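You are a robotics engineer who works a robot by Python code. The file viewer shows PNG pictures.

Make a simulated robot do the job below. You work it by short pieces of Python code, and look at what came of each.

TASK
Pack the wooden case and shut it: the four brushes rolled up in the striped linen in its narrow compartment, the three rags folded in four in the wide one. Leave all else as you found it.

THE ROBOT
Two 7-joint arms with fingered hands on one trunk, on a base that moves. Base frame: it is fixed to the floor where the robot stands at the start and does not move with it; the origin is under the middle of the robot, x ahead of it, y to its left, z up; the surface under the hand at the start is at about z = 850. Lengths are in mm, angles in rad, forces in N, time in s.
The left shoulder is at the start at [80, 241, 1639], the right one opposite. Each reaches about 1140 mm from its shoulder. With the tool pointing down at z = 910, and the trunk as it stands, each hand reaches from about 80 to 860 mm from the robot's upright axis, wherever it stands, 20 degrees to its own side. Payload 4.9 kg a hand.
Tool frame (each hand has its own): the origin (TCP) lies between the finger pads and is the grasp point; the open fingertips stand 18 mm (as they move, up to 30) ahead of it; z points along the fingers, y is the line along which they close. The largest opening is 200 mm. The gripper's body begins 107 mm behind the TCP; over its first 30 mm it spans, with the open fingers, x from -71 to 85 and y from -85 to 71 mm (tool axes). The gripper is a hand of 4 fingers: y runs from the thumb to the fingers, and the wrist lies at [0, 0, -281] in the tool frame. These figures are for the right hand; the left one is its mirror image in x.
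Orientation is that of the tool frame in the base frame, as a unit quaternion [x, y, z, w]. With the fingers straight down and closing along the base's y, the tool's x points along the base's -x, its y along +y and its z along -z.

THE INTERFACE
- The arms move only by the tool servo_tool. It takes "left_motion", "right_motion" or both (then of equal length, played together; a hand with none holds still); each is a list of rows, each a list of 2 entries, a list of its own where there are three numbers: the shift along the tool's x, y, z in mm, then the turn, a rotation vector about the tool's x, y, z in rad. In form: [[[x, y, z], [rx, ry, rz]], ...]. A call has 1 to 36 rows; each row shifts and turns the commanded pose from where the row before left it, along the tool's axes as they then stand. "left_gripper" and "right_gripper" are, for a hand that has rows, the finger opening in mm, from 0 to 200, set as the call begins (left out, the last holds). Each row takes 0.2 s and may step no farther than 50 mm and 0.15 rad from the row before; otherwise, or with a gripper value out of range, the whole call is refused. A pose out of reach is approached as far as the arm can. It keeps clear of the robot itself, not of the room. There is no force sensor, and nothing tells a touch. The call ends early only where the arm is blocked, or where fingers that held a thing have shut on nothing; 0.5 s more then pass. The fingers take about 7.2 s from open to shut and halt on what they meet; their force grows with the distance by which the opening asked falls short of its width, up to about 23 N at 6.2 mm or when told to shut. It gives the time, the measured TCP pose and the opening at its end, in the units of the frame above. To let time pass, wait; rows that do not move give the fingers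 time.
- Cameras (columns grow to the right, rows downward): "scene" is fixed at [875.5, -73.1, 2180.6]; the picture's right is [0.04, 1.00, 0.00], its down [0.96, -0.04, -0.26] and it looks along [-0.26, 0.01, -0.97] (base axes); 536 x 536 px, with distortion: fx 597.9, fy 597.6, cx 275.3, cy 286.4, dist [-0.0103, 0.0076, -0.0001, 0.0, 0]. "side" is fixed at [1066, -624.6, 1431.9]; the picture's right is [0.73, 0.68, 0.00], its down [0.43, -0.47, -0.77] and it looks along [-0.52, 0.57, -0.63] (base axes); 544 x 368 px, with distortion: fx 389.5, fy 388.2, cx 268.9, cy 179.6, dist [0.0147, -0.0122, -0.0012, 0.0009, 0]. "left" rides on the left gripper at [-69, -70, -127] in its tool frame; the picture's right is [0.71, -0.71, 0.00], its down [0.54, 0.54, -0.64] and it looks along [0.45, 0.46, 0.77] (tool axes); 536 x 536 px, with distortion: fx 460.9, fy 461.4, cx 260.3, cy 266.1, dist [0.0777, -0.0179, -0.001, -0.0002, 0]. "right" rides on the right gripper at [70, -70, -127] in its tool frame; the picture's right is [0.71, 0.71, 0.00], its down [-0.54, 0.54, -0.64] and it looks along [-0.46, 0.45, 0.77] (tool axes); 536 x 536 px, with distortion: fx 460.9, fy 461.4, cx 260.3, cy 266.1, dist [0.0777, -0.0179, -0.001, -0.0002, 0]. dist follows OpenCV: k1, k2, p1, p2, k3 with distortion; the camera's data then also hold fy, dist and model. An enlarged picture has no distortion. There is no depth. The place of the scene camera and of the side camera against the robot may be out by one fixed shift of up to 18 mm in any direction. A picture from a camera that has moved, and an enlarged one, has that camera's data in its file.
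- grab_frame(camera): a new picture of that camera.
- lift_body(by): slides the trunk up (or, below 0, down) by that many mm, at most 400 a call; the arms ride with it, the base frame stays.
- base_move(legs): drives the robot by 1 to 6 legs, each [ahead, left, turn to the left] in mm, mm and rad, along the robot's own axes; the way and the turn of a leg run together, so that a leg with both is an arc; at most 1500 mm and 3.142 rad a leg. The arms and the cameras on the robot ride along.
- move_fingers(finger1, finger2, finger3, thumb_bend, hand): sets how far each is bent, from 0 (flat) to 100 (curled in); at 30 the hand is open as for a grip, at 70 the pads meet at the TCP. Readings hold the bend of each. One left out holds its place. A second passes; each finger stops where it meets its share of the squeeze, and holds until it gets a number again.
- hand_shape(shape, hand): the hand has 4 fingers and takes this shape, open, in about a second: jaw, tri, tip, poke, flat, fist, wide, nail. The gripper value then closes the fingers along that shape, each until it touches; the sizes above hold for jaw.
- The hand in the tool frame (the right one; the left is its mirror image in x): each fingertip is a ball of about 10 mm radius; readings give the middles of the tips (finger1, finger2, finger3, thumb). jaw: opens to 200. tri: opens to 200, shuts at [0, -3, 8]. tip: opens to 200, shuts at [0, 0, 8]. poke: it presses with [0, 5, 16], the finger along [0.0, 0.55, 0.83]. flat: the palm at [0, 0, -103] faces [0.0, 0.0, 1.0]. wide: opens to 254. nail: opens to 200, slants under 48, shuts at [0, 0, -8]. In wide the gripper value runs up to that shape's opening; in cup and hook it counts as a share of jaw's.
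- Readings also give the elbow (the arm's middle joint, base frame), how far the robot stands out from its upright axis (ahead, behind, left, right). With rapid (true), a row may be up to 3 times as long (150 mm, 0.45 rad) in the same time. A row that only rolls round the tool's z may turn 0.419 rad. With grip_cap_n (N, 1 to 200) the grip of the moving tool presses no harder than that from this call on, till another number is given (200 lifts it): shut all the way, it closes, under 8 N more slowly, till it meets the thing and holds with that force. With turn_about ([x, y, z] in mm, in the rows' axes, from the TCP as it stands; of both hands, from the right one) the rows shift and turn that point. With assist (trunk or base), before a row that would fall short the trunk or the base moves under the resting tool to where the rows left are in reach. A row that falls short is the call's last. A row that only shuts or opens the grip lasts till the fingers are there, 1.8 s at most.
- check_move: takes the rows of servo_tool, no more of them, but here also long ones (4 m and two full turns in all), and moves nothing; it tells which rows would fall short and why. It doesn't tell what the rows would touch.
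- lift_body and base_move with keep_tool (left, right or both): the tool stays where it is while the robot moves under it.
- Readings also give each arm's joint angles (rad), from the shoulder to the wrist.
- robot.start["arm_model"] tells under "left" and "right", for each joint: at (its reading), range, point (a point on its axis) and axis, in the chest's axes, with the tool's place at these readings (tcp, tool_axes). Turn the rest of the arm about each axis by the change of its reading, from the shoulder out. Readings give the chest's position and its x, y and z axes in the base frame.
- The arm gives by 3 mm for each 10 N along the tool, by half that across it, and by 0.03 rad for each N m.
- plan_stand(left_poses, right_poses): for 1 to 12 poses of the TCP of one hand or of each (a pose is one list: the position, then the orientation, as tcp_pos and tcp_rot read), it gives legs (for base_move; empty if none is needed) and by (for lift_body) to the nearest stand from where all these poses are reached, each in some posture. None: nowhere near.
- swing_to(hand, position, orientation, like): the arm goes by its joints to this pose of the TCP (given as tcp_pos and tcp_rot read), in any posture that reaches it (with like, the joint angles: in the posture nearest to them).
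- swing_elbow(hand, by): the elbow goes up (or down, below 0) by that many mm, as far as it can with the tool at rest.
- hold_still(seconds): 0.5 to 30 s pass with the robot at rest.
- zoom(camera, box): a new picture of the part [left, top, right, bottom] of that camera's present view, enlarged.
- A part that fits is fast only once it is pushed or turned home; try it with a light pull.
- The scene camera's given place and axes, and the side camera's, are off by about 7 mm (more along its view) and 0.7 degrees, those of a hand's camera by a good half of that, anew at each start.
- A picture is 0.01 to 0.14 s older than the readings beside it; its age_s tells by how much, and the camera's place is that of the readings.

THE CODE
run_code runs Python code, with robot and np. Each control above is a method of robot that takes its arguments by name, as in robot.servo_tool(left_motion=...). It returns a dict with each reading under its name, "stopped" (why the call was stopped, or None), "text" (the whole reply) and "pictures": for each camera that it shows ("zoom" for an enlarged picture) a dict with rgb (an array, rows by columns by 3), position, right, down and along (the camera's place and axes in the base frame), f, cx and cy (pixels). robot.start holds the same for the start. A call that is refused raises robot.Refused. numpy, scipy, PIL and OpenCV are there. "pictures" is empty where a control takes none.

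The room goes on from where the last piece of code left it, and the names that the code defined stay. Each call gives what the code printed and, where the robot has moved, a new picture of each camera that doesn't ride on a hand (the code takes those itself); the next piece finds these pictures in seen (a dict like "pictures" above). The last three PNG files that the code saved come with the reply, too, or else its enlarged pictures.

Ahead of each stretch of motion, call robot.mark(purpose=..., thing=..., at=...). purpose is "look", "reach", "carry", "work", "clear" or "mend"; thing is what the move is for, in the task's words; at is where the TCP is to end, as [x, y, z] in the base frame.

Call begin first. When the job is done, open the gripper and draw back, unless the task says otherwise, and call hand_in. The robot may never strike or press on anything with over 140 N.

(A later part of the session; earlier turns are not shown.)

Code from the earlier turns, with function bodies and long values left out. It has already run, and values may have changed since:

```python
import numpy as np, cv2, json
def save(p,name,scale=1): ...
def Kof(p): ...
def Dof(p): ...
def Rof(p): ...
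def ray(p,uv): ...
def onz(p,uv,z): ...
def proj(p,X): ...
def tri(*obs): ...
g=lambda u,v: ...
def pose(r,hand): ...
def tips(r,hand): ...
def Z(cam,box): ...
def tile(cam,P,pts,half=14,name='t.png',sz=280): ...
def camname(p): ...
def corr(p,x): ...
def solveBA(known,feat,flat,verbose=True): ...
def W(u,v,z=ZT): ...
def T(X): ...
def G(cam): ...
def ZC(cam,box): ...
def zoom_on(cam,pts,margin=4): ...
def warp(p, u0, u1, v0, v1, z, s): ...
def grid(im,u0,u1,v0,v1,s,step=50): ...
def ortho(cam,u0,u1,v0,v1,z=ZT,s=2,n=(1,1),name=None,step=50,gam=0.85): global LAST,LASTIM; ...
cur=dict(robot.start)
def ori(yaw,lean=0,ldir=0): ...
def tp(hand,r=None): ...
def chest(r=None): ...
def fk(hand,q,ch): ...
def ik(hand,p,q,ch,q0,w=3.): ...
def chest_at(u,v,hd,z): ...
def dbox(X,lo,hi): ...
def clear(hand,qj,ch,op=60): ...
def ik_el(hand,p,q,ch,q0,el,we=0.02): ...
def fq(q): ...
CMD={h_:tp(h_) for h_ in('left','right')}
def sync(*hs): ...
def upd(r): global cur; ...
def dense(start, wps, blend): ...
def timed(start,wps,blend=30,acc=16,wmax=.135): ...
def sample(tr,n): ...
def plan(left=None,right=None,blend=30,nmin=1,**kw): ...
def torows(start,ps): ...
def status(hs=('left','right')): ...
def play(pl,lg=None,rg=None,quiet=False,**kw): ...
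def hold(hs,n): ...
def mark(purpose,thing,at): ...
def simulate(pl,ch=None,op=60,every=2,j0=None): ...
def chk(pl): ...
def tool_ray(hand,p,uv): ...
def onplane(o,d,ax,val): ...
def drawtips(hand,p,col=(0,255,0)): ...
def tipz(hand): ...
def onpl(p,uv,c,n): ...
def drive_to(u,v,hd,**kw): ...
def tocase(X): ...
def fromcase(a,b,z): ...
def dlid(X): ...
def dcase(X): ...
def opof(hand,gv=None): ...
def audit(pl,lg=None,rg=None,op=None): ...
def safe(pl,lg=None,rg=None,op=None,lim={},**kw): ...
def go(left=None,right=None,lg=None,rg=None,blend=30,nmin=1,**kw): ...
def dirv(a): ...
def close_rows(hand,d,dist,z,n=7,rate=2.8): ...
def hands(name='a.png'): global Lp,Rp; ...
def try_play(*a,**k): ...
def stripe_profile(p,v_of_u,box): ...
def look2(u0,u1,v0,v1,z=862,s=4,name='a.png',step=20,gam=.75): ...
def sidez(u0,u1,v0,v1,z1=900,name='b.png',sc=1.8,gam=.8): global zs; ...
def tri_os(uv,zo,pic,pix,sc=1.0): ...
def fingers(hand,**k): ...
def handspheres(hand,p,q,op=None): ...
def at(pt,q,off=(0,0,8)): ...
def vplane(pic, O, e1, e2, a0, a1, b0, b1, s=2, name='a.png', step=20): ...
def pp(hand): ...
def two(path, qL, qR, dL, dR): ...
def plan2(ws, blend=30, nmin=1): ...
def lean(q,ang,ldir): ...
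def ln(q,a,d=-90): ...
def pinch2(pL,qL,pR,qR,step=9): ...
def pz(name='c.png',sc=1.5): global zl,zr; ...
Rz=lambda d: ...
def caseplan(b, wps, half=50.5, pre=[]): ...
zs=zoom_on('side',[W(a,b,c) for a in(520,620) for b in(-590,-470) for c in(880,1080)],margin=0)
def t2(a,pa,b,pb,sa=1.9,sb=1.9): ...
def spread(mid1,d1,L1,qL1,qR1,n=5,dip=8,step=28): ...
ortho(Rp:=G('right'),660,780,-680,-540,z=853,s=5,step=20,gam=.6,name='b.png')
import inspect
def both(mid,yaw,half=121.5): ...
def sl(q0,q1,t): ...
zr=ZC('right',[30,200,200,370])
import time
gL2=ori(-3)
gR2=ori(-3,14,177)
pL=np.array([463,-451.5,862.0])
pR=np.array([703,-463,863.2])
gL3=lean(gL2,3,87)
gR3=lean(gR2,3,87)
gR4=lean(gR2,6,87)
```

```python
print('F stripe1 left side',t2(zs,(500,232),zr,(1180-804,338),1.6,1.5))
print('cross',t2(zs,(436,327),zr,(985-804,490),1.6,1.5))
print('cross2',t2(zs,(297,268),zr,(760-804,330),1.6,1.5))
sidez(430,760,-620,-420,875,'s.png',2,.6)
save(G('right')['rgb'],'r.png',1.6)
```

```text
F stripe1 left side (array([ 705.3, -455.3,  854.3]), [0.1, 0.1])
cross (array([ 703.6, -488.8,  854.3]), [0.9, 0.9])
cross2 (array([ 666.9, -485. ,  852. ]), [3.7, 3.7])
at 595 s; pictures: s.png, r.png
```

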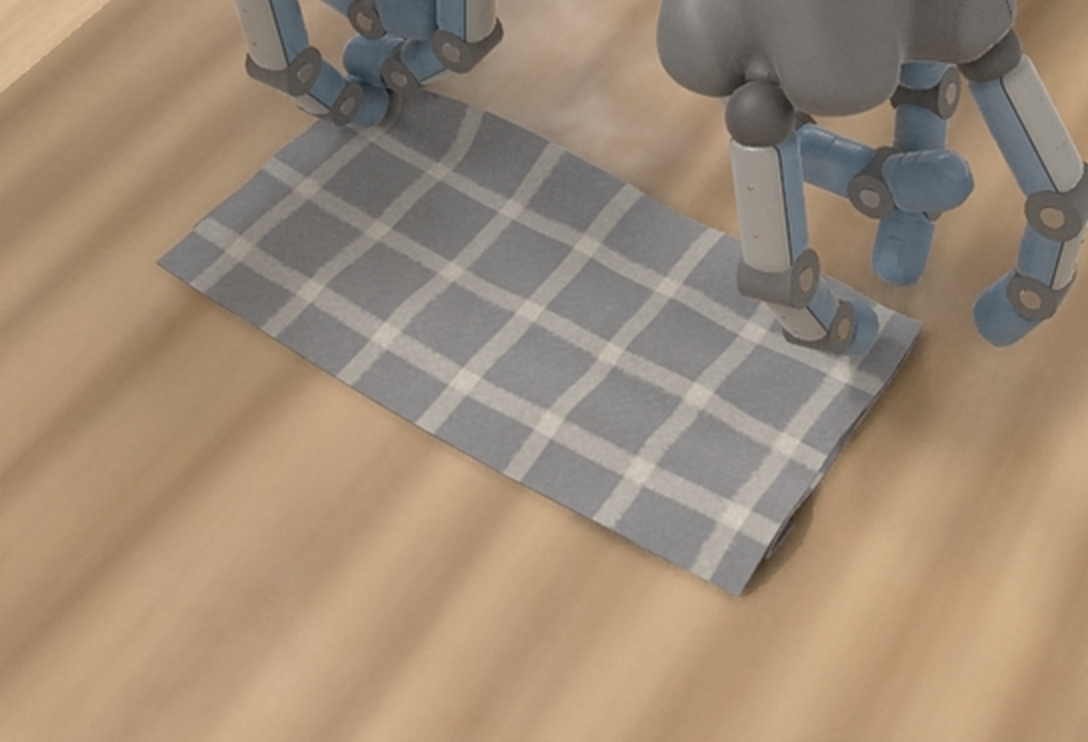

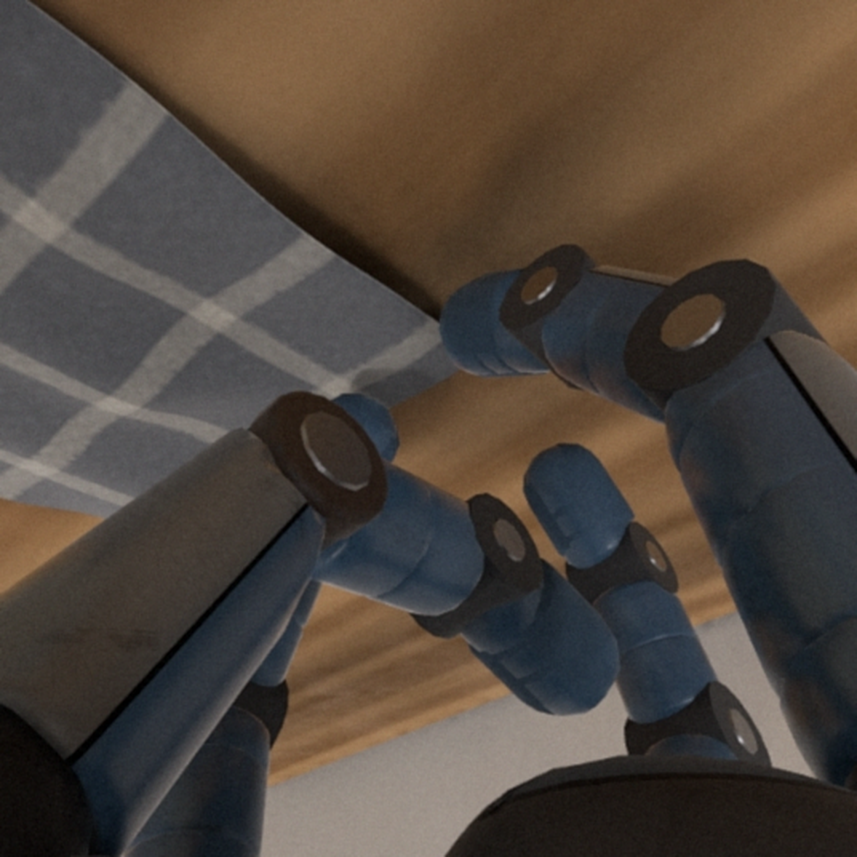

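```python
for h in('left','right'): print(h,[np.round(j['range'],2).tolist() for j in robot.start['arm_model'][h]['joints']] if 'joints' in robot.start['arm_model'][h] else robot.start['arm_model'][h].keys())
ch=chest()
def chain(h,poses):
    qj=np.array(cur[h+'_joint angles']);p0,q0=CMD[h]
    for p,q in poses:
        em=0
        for t in np.linspace(0,1,12)[1:]:
            qj,e=ik(h,p0+(p-p0)*t,sl(q0,q,t),ch,qj);em=max(em,e)
        print(h,np.round(p),'err %.1f'%em,fq(qj));p0,q0=p,q
for nm,qs in (('thumb down',[ori(45,35,-135),ori(90,68,-90),ori(135,30,-45),ori(180,0,0)]),('thumb up',[ori(-45,35,-45),ori(-90,68,-90),ori(-45,30,-45),ori(0,0,0)]),('thumb up 60',[ori(-30,35,-30),ori(-60,68,-60),ori(-30,30,-30),ori(0,0,0)])):
    print(nm);chain('right',[(at(p,q),q) for p,q in zip([(680,-600,930),(590,-530,965),(660,-600,1000),(705,-610,1028)],qs)])
```

```text
left dict_keys(['at', 'range', 'point', 'axis', 'slides', 'tcp', 'tool_axes'])
right dict_keys(['at', 'range', 'point', 'axis', 'slides', 'tcp', 'tool_axes'])
thumb down
right [ 677. -603.  937.] err 0.0 [0.8, 1.47, -2.24, 1.87, 0.68, -0.47, 0.87]
right [ 590. -537.  968.] err 0.0 [0.75, 1.44, -2.44, 1.6, 0.39, 0.64, 0.61]
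right [ 663. -603. 1007.] err 0.0 [0.33, 1.79, -2.56, 1.35, -0.29, 0.94, 0.95]
right [ 705. -610. 1036.] err 0.0 [0.23, 1.97, -2.56, 1.6, -0.94, 0.68, 0.84]
thumb up
right [ 683. -603.  937.] err 0.0 [0.55, 1.1, -1.57, 1.05, 1.75, -1.51, 1.25]
right [ 590. -537.  968.] err 0.0 [1.21, 0.65, -1.66, 1.6, 1.81, -1.13, 1.72]
right [ 663. -603. 1007.] err 0.0 [0.66, 1.18, -1.59, 1.35, 1.71, -1.52, 1.46]
right [ 705. -610. 1036.] err 0.0 [0.61, 1.36, -1.71, 1.6, 1.35, -1.44, 1.02]
thumb up 60
right [ 684. -602.  937.] err 0.0 [0.42, 1.14, -1.59, 0.9, 1.76, -1.62, 0.99]
right [ 594. -536.  968.] err 0.0 [0.73, 0.85, -1.48, 1.16, 2.05, -1.54, 1.36]
right [ 663. -602. 1007.] err 0.0 [0.56, 1.21, -1.59, 1.25, 1.72, -1.62, 1.21]
right [ 705. -610. 1036.] err 0.0 [0.61, 1.35, -1.7, 1.6, 1.34, -1.45, 1.02]
at 595 s; pictures: none, as the robot has not moved
```

```python
print(np.round(robot.start['arm_model']['right']['range'],2).tolist())
hL=ori(-90,20,90);sR=ori(90,62,-90)
q0=CMD['left'][1];q1=CMD['right'][1]
L=[(at((475,-452,930),q0),q0,30),(at((530,-465,1070),sl(q0,hL,.35)),sl(q0,hL,.35),42),(at((590,-490,1225),hL),hL,42)]
R=[(at((705,-480,915),q1),q1,30),(at((690,-590,945),sl(q1,sR,.45)),sl(q1,sR,.45),42),(at((600,-620,965),sR),sR,42)]
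pl=plan2(dict(left=L,right=R));print(audit(pl),len(pl['left']))
print(robot.check_move(left_motion=torows(CMD['left'],pl['left']),right_motion=torows(CMD['right'],pl['right']))['text'][:600])
```

```text
[[-1.87, 1.87], [-1.15, 2.16], [-2.57, 2.57], [0.03, 2.57], [-2.86, 2.86], [-2.01, 2.01], [-3.0, 3.0]]
{'left': {'lid': 207, 'case': 125, 'table': 14, 'wall': 348, 'ik': 0, 'j': [0.65, 1.52, -1.49, 1.99, 1.63, -1.33, -0.24]}, 'right': {'lid': 133, 'case': 124, 'table': 18, 'wall': 232, 'ik': 0, 'j': [0.76, 1.57, -2.56, 1.58, 0.43, 0.72, 0.6]}, 'hands': 3} 18
every row is in reach
left fingertips at the last pose, as now bent (base frame): [[695.0, -311.0, 1227.0], [701.0, -299.0, 1242.0], [715.0, -306.0, 1226.0], [705.0, -320.0, 1293.0]]
right fingertips at the last pose, as now bent (base frame): [[732.0, -437.0, 963.0], [742.0, -410.0, 1007.0], [774.0, -425.0, 964.0], [758.0, -466.0, 1021.0]]
at 595 s; pictures: scene, side
```

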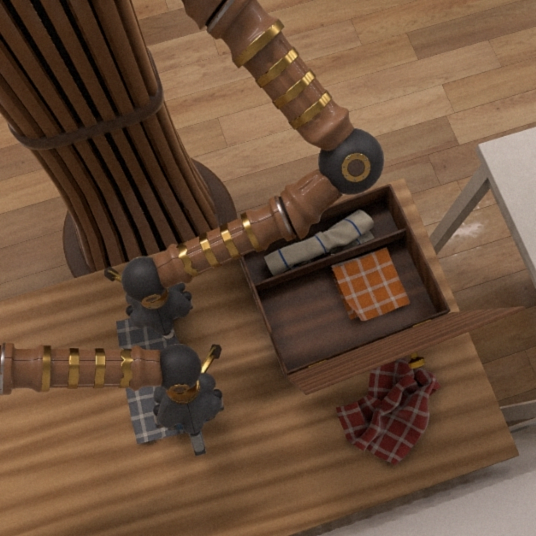

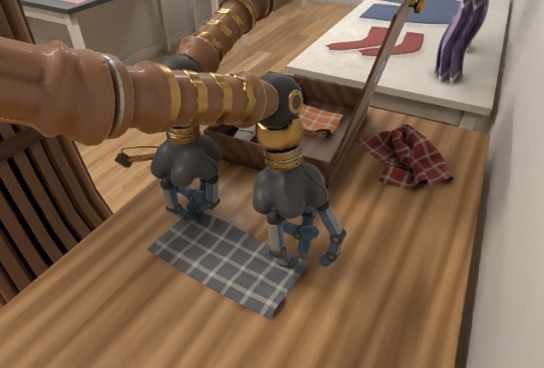

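```python
sR=ori(-80,60,-80)
hL=ori(-80,15,100)
L=[(at((475,-452,930),q0),q0,30),(at((525,-465,1070),sl(q0,hL,.35)),sl(q0,hL,.35),42),(at((585,-490,1225),hL),hL,42)]
R=[(at((708,-480,915),q1),q1,30),(at((700,-585,945),sl(q1,sR,.5)),sl(q1,sR,.5),42),(at((625,-610,970),sR),sR,42)]
pl=plan2(dict(left=L,right=R));print(audit(pl),len(pl['left']))
t_=robot.check_move(left_motion=torows(CMD['left'],pl['left']),right_motion=torows(CMD['right'],pl['right']))['text'];print(t_[:200])
assert t_.startswith('every row')
mark('mend','grey rag',(585,-488,1233))
safe(pl)
t=tipz('left');print(np.linalg.norm(t[0]-t[2]))
sidez(480,700,-600,-400,1240,'s.png',1.8,.7);hands('h.png')
```

```text
{'left': {'lid': 219, 'case': 125, 'table': 14, 'wall': 356, 'ik': 0, 'j': [0.61, 1.55, -1.5, 2.02, 1.58, -1.39, 0.01]}, 'right': {'lid': 133, 'case': 124, 'table': 19, 'wall': 215, 'ik': 0, 'j': [1.04, 0.85, -1.57, 1.41, 1.91, -1.31, 1.6]}, 'hands': 58} 18
every row is in reach
left fingertips at the last pose, as now bent (base frame): [[691.0, -314.0, 1226.0], [695.0, -303.0, 1243.0], [710.0, -305.0, 1226.0], [705.0, -326.0, 1292.0]]
right fingertips 
t 599.6 rows 18
left tcp [ 584.8 -489.5 1232. ] off [ 0.2 -1.5 -0.7] ang 0.004 w 52.5 fingers j [0.62, 1.57, -1.51, 2.04, 1.59, -1.36, 0.02] el [ 461.  -17. 1482.]
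right tcp [ 626.2 -619.   972.2] off [ 0.  -2.2 -1.8] ang 0.004 w 53.3 fingers j [1.06, 0.86, -1.59, 1.43, 1.92, -1.3, 1.6] el [ 279. -998. 1186.]
20.75789006618921
at 600 s; pictures: scene, side, s.png, h.png
```

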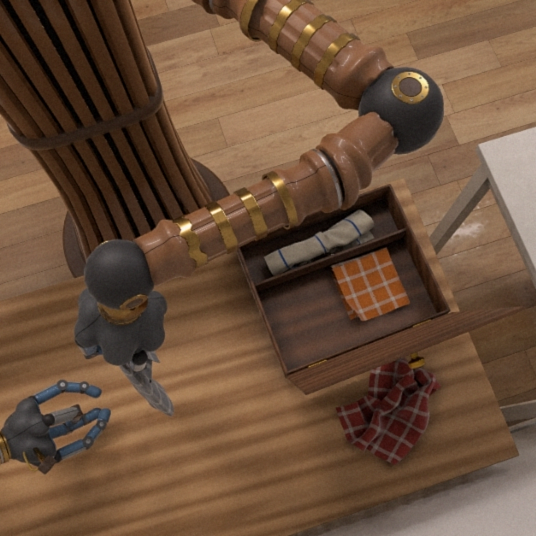

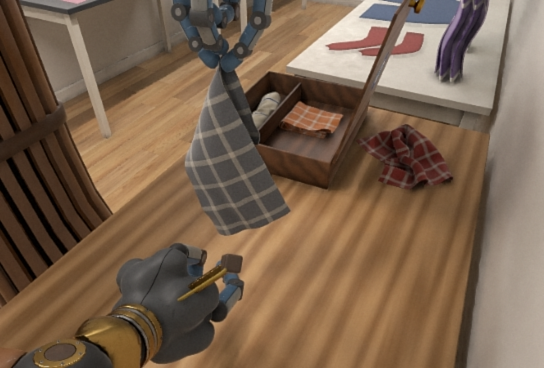

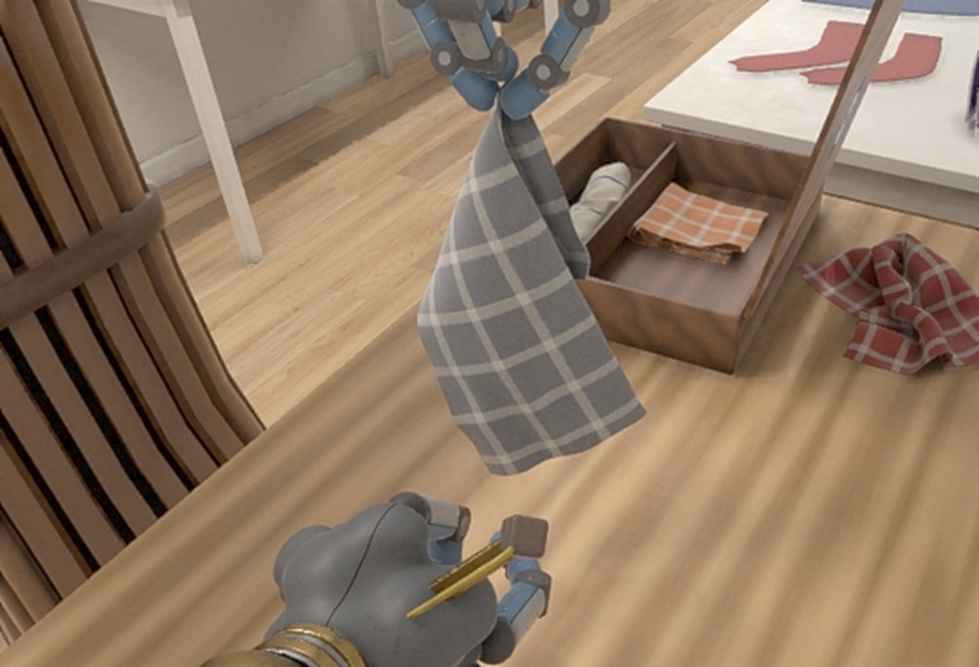

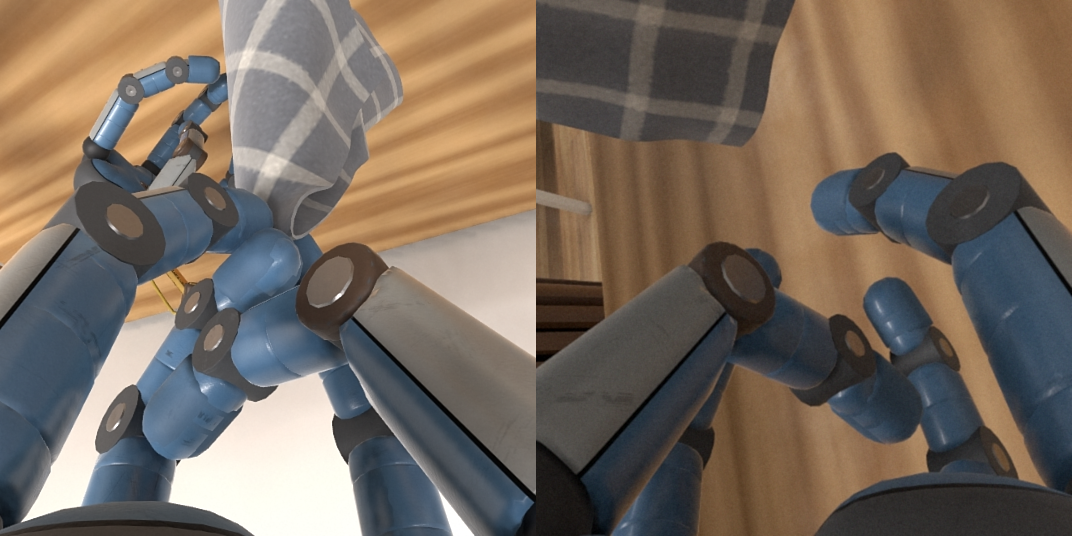

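```python
sidez(520,680,-560,-420,1080,'s.png',1.8,.7);s1=zs
sc1=zoom_on('scene',[W(a,b,c) for a in(520,700) for b in(-560,-420) for c in(900,1100)],margin=0);save((255*(sc1['rgb']/255.)**.6).astype(np.uint8),'z.png',1.8)
save((255*(Rp['rgb']/255.)**.6).astype(np.uint8),'r.png',1.8)
```

```text
at 604 s; pictures: s.png, z.png, r.png
```

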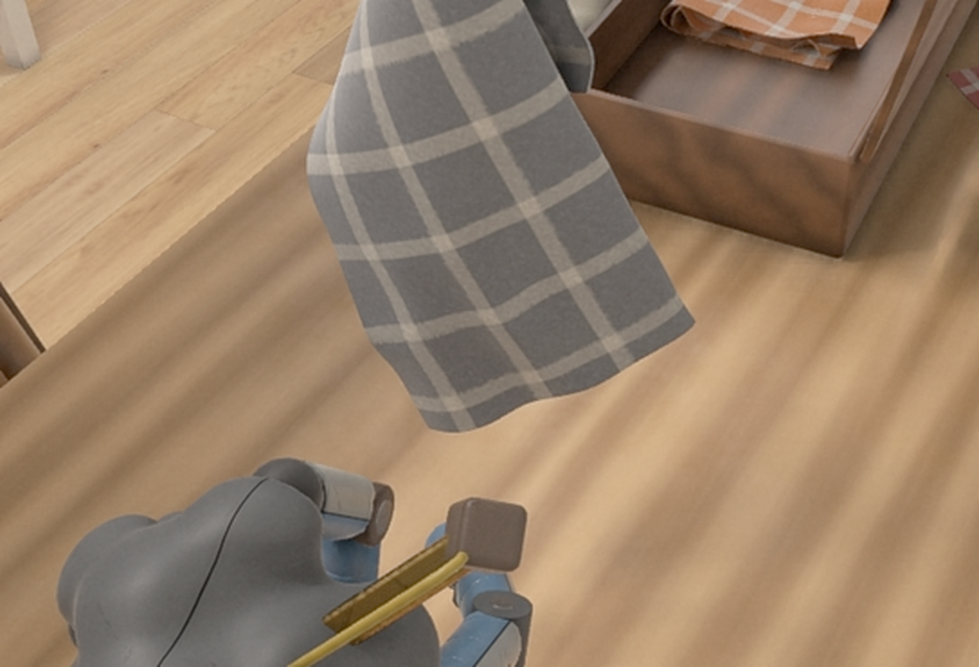

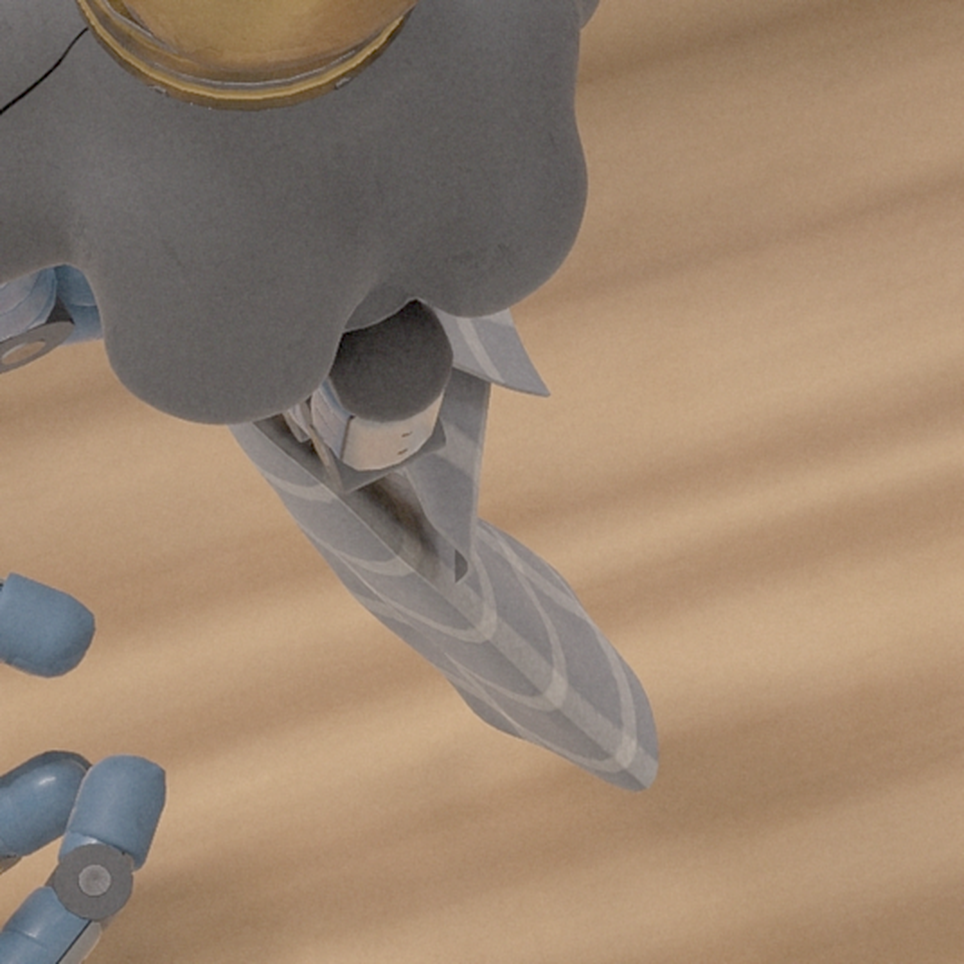

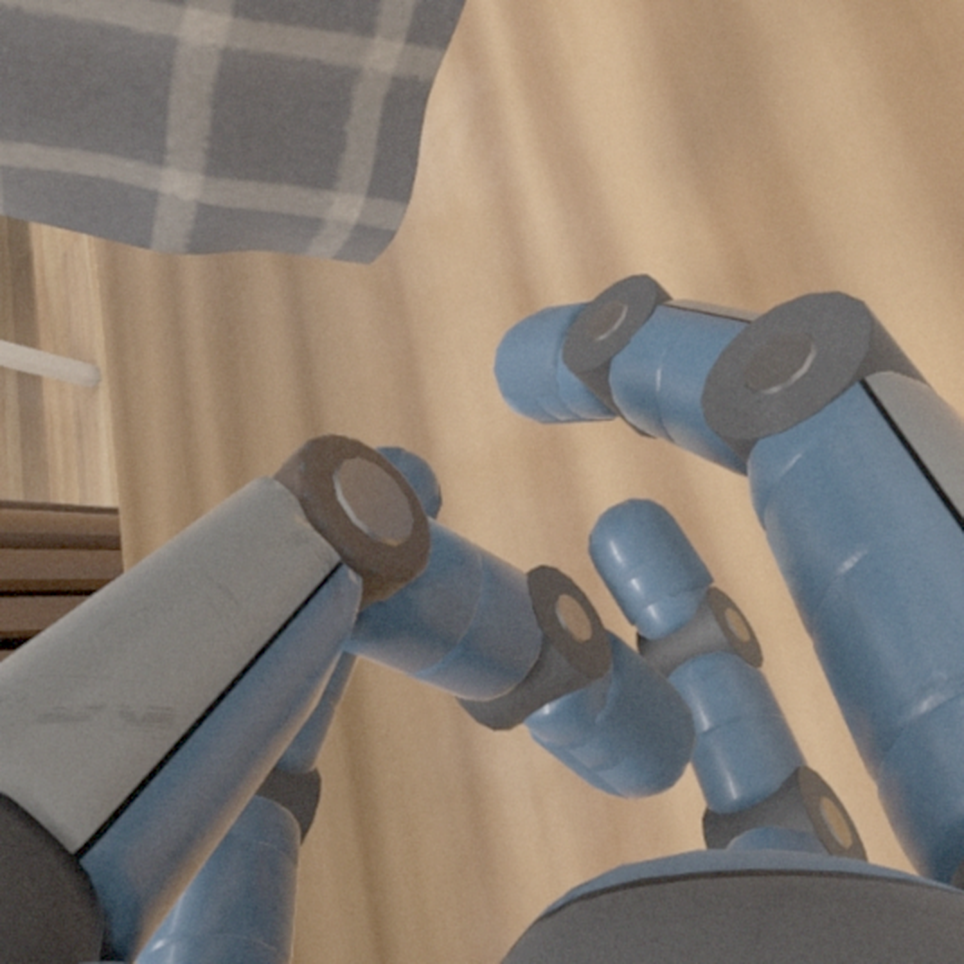

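```python
print('end',t2(s1,(693,322),sc1,(643,782),1.8,1.8))
print('stripe1',t2(s1,(680,300),sc1,(626,752),1.8,1.8))
print('stripe2',t2(s1,(644,236),sc1,(556,692),1.8,1.8))
print('stripe3',t2(s1,(606,166),sc1,(484,630),1.8,1.8))
print('low corner',t2(s1,(432,428),Rp,(372,262),1.8,1.8))
print(pp('left'))
```

```text
end (array([ 684.3, -477.7,  997.4]), [0.4, 0.4])
stripe1 (array([ 677.5, -478. , 1007.8]), [0.0, 0.0])
stripe2 (array([ 662.9, -484.8, 1043. ]), [0.4, 0.4])
stripe3 (array([ 648.7, -491.2, 1078.6]), [0.6, 0.6])
low corner (array([ 575.6, -524.9,  924.2]), [0.7, 0.7])
[ 587.4 -491.2 1224.9]
at 604 s; pictures: none, as the robot has not moved
```

```python
hL2=ori(-170,10,100);sR2=ori(-69,66,-69)
pl=plan2(dict(left=[(at((570,-430,1225),hL2),hL2,25)],right=[(at((612,-598,1035),sR2),sR2,25)]));print(audit(pl),len(pl['left']))
t_=robot.check_move(left_motion=torows(CMD['left'],pl['left']),right_motion=torows(CMD['right'],pl['right']))['text'];print(t_[:100])
assert t_.startswith('every row')
mark('mend','grey rag',(614,-605,1038))
safe(pl)
fingers('right',finger1=61,finger3=61)
```

```text
{'left': {'lid': 164, 'case': 338, 'table': 365, 'wall': 357, 'ik': 0, 'j': [0.7, 1.58, -1.5, 2.08, 1.61, -1.45, -1.59]}, 'right': {'lid': 347, 'case': 353, 'table': 65, 'wall': 259, 'ik': 0, 'j': [0.94, 0.91, -1.51, 1.36, 2.07, -1.48, 1.53]}, 'hands': 221} 15
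every row is in reach
left fingertips at the last pose, as now bent (base frame): [[663.0, -251.0, 1
t 607.4 rows 15
left tcp [ 570.6 -429.7 1232.4] off [ 0.8 -1.1 -0.5] ang 0.005 w 51.9 fingers j [0.71, 1.58, -1.5, 2.1, 1.61, -1.45, -1.57] el [ 440.   16. 1487.]
right tcp [ 615.4 -607.  1036.5] off [ 0.8 -2.2 -1.8] ang 0.009 w 54.0 fingers j [0.96, 0.91, -1.51, 1.39, 2.06, -1.47, 1.55] el [ 315. -990. 1206.]
right 608.8 [[32.1, -0.1, 7.5], [-0.2, 49.2, 7.8], [-32.3, -0.3, 8.4], [-0.6, 35.0, -48.7]] [61.0, 54.0, 61.0, 99.0] None
at 609 s; pictures: scene, side
```

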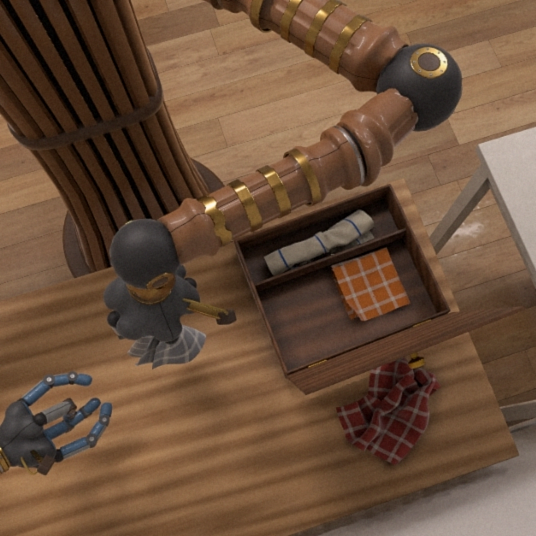

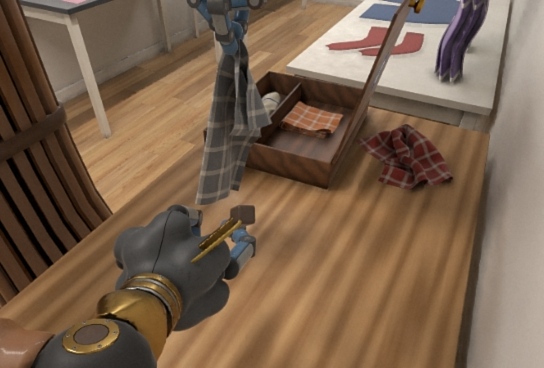

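```python
sidez(520,660,-600,-440,1100,'s.png',1.8,.7);s1=zs
sc1=zoom_on('scene',[W(a,b,c) for a in(520,680) for b in(-600,-440) for c in(950,1080)],margin=0);save((255*(sc1['rgb']/255.)**.6).astype(np.uint8),'z.png',1.8)
Rp=G('right');save((255*(Rp['rgb']/255.)**.6).astype(np.uint8),'r.png',1.8)
```

```text
at 611 s; pictures: s.png, z.png, r.png
```

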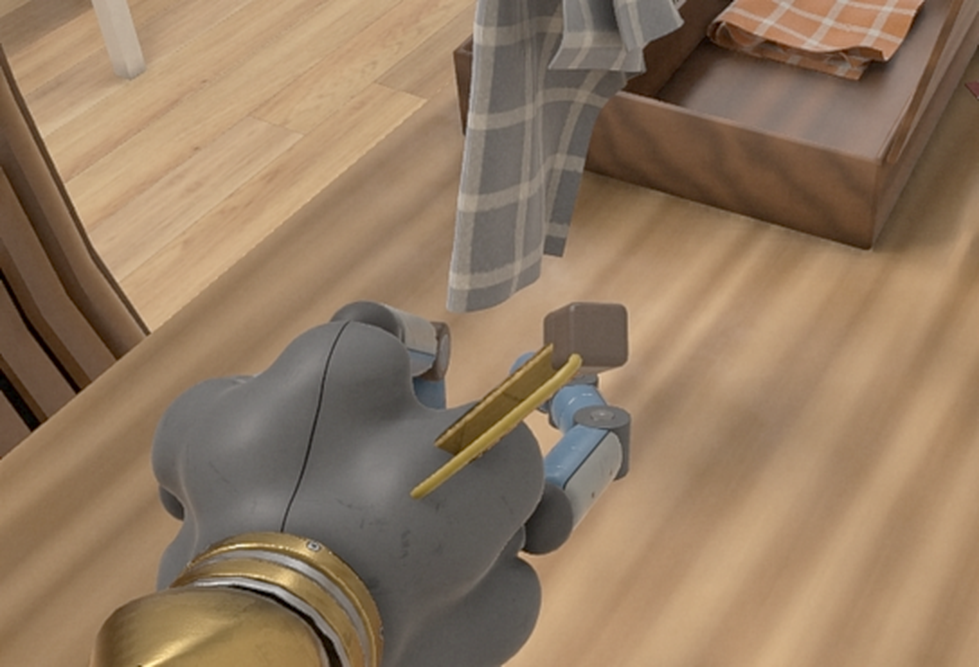

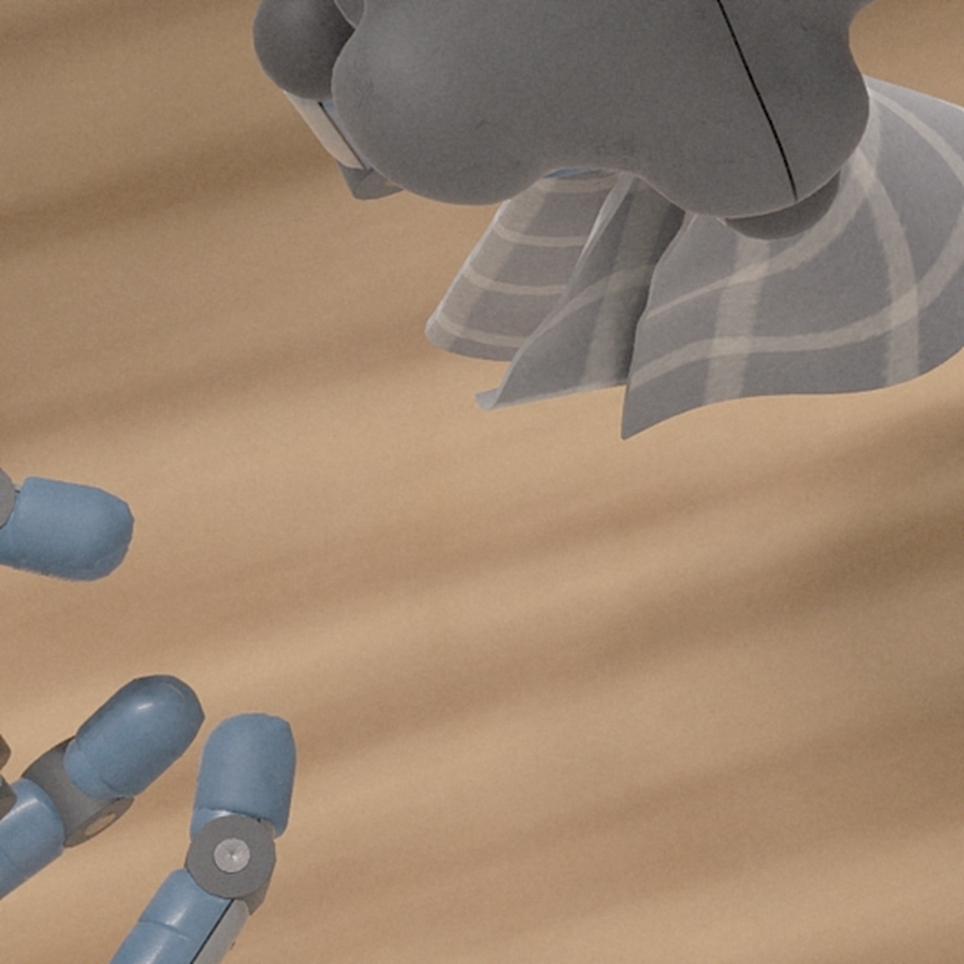

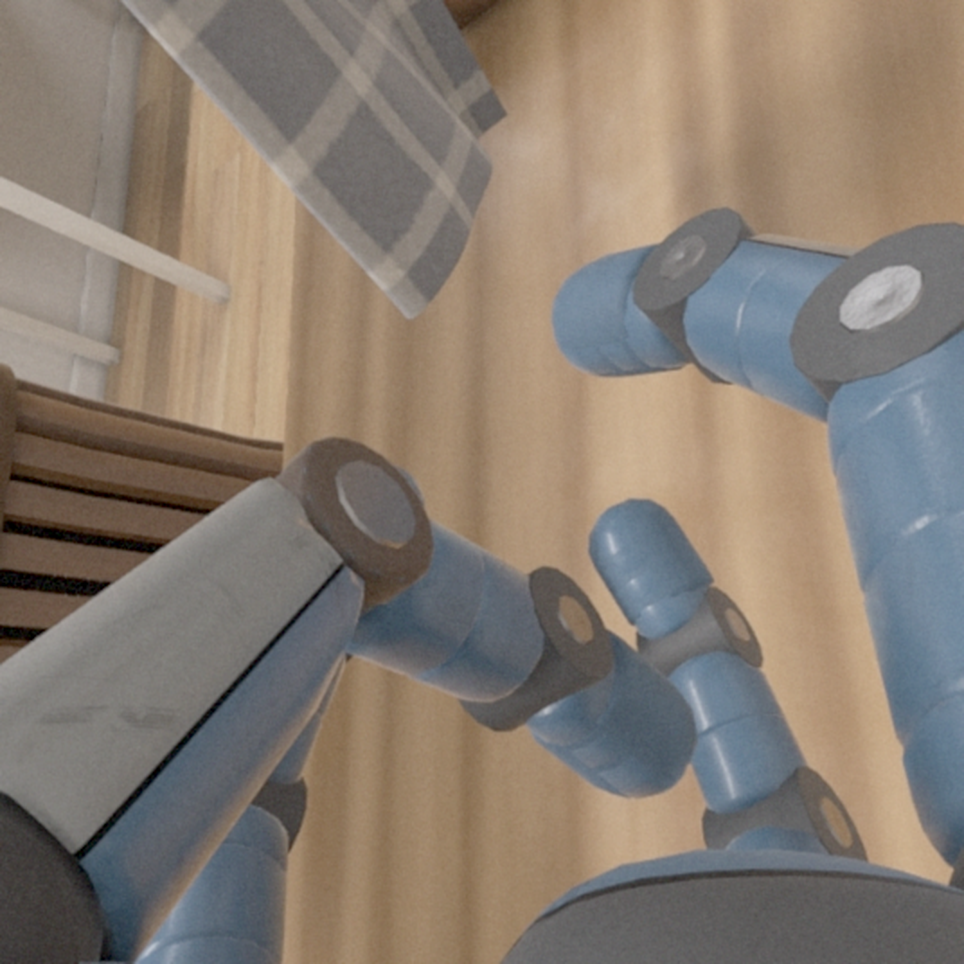

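```python
print('end',t2(s1,(457,310),sc1,(428,335),1.8,1.8),t2(Rp,(410,318),sc1,(428,335),1.8,1.8),t2(Rp,(410,318),s1,(457,310),1.8,1.8))
print('stripe1',t2(Rp,(381,276),sc1,(434,322),1.8,1.8),'stripe2',t2(Rp,(287,172),sc1,(465,274),1.8,1.8),'stripe3',t2(Rp,(173,43),sc1,(498,226),1.8,1.8))
ims=[]
for i in range(4):
    z=ZC('right',[140,60,320,240]);ims.append((255*(z['rgb']/255.)**.6).astype(np.uint8));time.sleep(.25)
save(np.hstack(ims),'r.png',.8)
```

```text
end (array([ 554.5, -529.9,  986.4]), [4.3, 4.3]) (array([ 549.1, -532.9,  983.7]), [0.8, 0.8]) (array([ 585.8, -562.7, 1024. ]), [1.5, 1.5])
stripe1 (array([ 551.1, -526.9,  999.6]), [0.4, 0.4]) stripe2 (array([ 550.4, -510.4, 1034.8]), [0.5, 0.5]) stripe3 (array([ 550.3, -494.1, 1070.1]), [0.6, 0.6])
at 615 s; pictures: r.png
```

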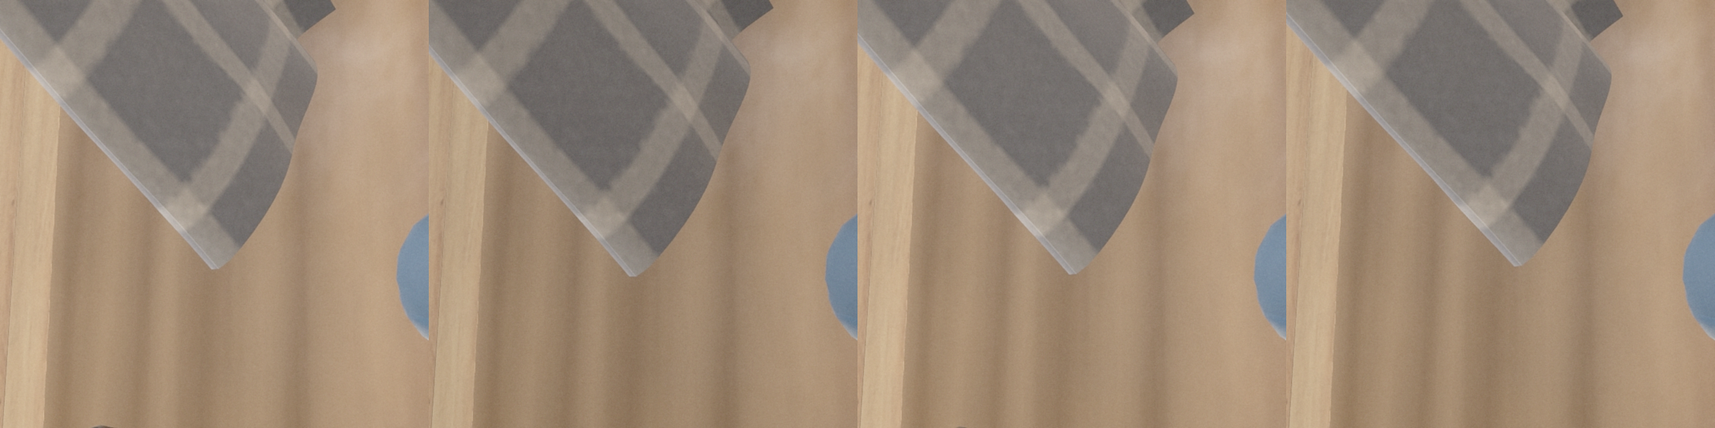

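```python
sR3=ori(-90,65,-90);tgt=np.array([551,-512.5,995.]);zt=sR3.apply([0,0,1])
mark('mend','grey rag',at(tgt,sR3))
go(right=[(at(tgt-50*zt,sR3),sR3,28),(at(tgt,sR3),sR3,14)])
print(tipz('right'))
zr=ZC('right',[160,100,390,330]);save((255*(zr['rgb']/255.)**.6).astype(np.uint8),'r.png',1.6)
sc1=zoom_on('scene',[W(a,b,c) for a in(490,610) for b in(-570,-460) for c in(970,1020)],margin=0);save((255*(sc1['rgb']/255.)**.6).astype(np.uint8),'z.png',1.6)
```

```text
t 617.0 rows 8
right tcp [ 551.8 -521.2  996.8] off [ 0.8 -1.4 -1.6] ang 0.005 w 59.0 fingers j [1.3, 0.71, -1.8, 1.81, 1.73, -1.04, 1.89] el [ 192. -989. 1136.]
[[ 583.9 -514.4  993.6]
 [ 551.4 -535.   948.9]
 [ 519.5 -513.4  993.6]
 [ 551.3 -579.6  986.2]]
at 617 s; pictures: scene, side, r.png, z.png
```

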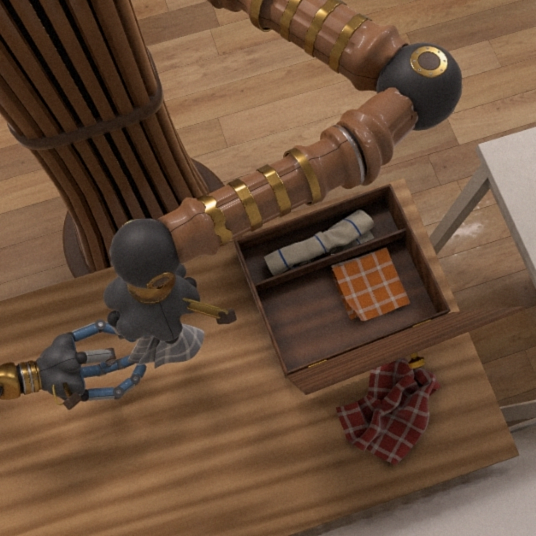

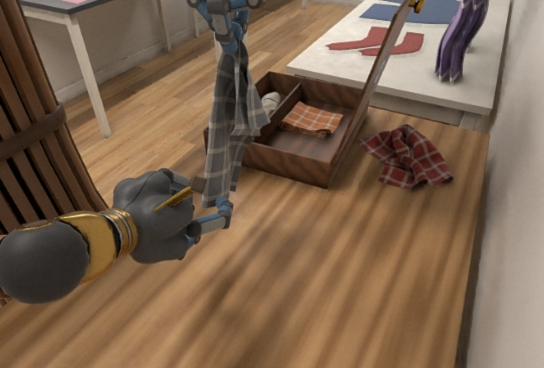

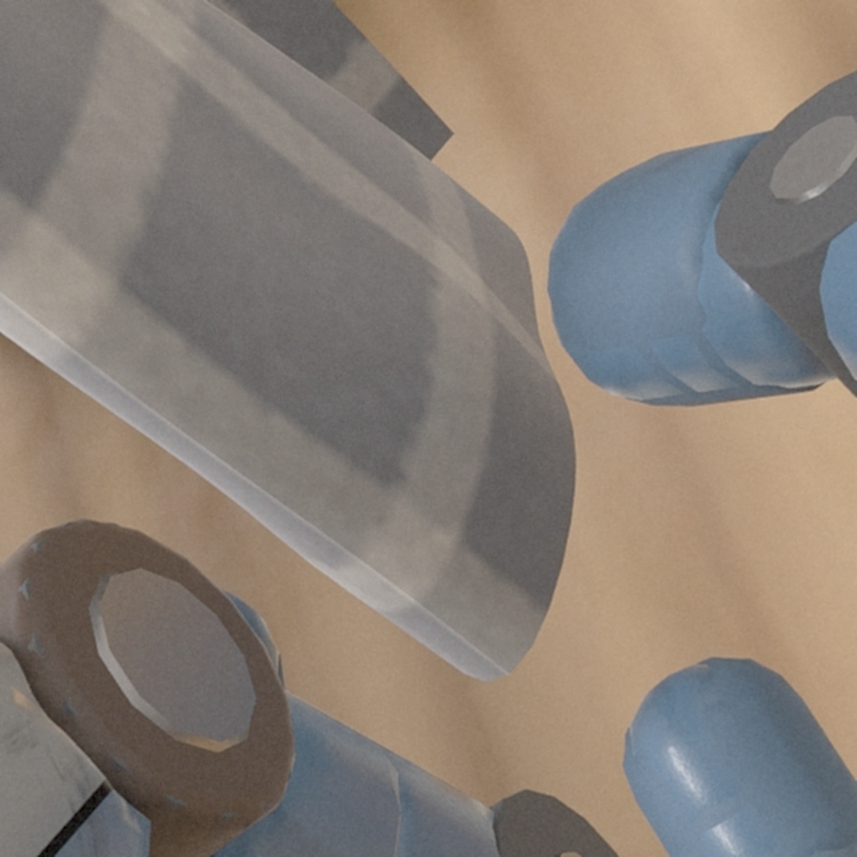

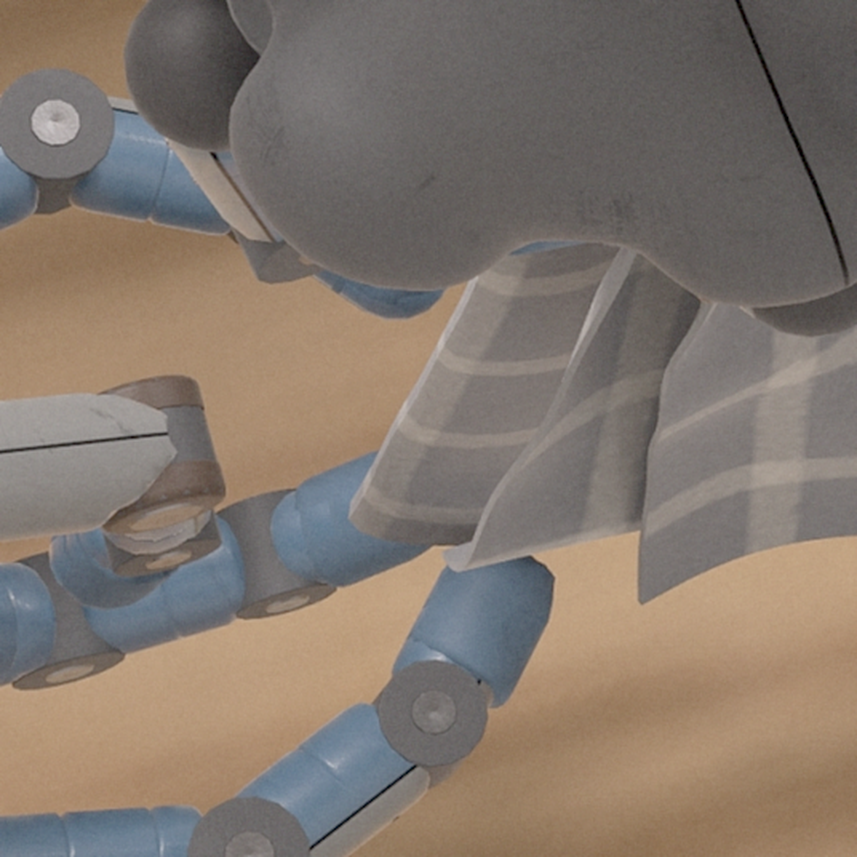

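```python
fingers('right',finger1=74,finger3=74)
t=tipz('right');print(np.linalg.norm(t[0]-t[2]),cur['right_bend'],pp('right'),pp('left'),np.linalg.norm(pp('right')-pp('left')))
zr=ZC('right',[160,100,390,330]);save((255*(zr['rgb']/255.)**.6).astype(np.uint8),'r.png',1.6)
uc=584.
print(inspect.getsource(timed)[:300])
```

```text
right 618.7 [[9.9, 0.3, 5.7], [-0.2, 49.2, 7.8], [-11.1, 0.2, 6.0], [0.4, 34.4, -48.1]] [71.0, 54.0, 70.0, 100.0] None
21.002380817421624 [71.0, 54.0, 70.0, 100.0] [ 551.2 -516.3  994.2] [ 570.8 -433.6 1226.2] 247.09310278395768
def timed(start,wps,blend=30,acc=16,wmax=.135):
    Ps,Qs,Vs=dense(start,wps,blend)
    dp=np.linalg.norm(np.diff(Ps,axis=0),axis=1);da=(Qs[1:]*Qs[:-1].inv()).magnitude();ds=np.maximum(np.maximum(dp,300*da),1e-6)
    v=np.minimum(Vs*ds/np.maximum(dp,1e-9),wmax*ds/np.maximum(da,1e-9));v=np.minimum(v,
at 619 s; pictures: scene, side, r.png
```

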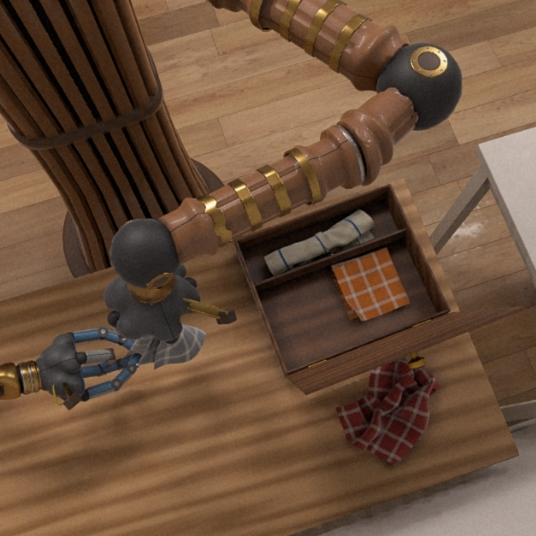

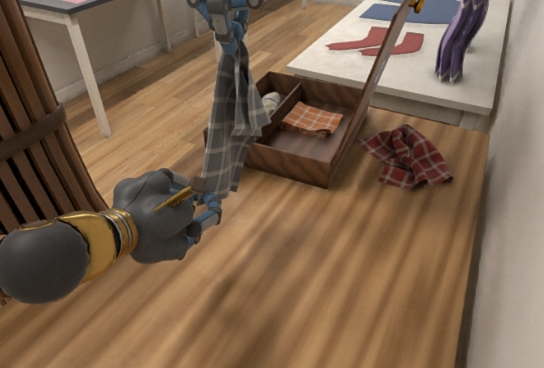

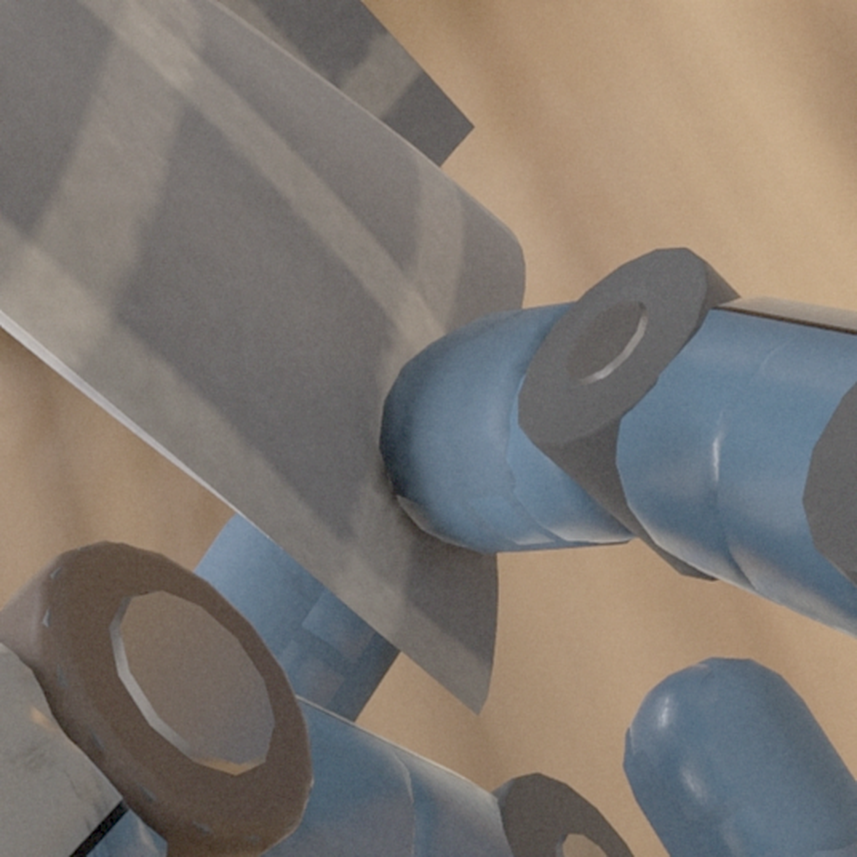

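```python
def dirv(az,el): a,e=np.radians([az,el]);return np.array([np.cos(a)*np.cos(e),np.sin(a)*np.cos(e),np.sin(e)])
S=[((565,-495,1102),-88,-58,241,ori(-140,8,100),ori(-82,53,-82)),
   ((569,-520,1090),-70,-45,239,ori(-110,6,100),ori(-70,40,-70)),
   ((573,-545,1075),-52,-32,239,ori(-80,4,100),ori(-52,27,-52)),
   ((577,-570,1060),-35,-20,239,ori(-52,2,100),ori(-35,14,-35)),
   ((581,-592,1043),-17,-9,240,ori(-25),ori(-17,0,0)),
   ((584,-610,1028),0,0,242,ori(0),ori(0,14,180))]
L=[];R=[]
for m,az,el,ln,qa,qb in S:
    d=dirv(az,el);L.append((at(np.array(m)-d*ln/2,qa,(0,0,6.5)),qa,32));R.append((at(np.array(m)+d*ln/2+[-1,2,1.5],qb,(0,0,6)),qb,32))
pl=plan2(dict(left=L,right=R),blend=15);print(audit(pl),len(pl['left']))
print([round(np.linalg.norm(a[0]+a[1].apply([0,0,6.5])-b[0]-b[1].apply([0,0,6]))) for a,b in zip(pl['left'],pl['right'])])
t_=robot.check_move(left_motion=torows(CMD['left'],pl['left']),right_motion=torows(CMD['right'],pl['right']))['text'];print(t_[:100])
assert t_.startswith('every row')
mark('mend','grey rag',(704,-608,1035))
safe(pl)
print(pp('left'),pp('right'))
sidez(420,760,-720,-480,1060,'s.png',1.8,.7);hands('h.png')
```

```text
{'left': {'lid': 165, 'case': 293, 'table': 166, 'wall': 371, 'ik': 0, 'j': [0.2, 1.25, -1.71, 1.92, 1.22, -1.56, 1.74]}, 'right': {'lid': 287, 'case': 269, 'table': 85, 'wall': 229, 'ik': 0, 'j': [0.67, 1.41, -1.82, 1.81, 1.12, -1.29, 1.24]}, 'hands': 63} 25
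[245, 243, 241, 240, 239, 236, 235, 235, 236, 234, 233, 234, 236, 234, 233, 234, 236, 234, 234, 237, 237, 236, 238, 240, 241]
every row is in reach
left fingertips at the last pose, as now bent (base frame): [[617.0, -466.0, 1
t 625.8 rows 25
left tcp [ 463.1 -611.3 1033.4] off [ 0.1 -1.3 -1.1] ang 0.006 w 52.5 fingers j [0.2, 1.26, -1.72, 1.94, 1.22, -1.56, 1.76] el [ 497. -198. 1337.]
right tcp [ 703.4 -611.1 1033.8] off [ 0.9 -3.1 -1.5] ang 0.005 w 50.4 fingers j [0.68, 1.41, -1.82, 1.83, 1.11, -1.29, 1.26] el [ 444. -969. 1399.]
[ 463.6 -608.2 1026.6] [ 705.2 -611.1 1027.6]
at 626 s; pictures: scene, side, s.png, h.png
```

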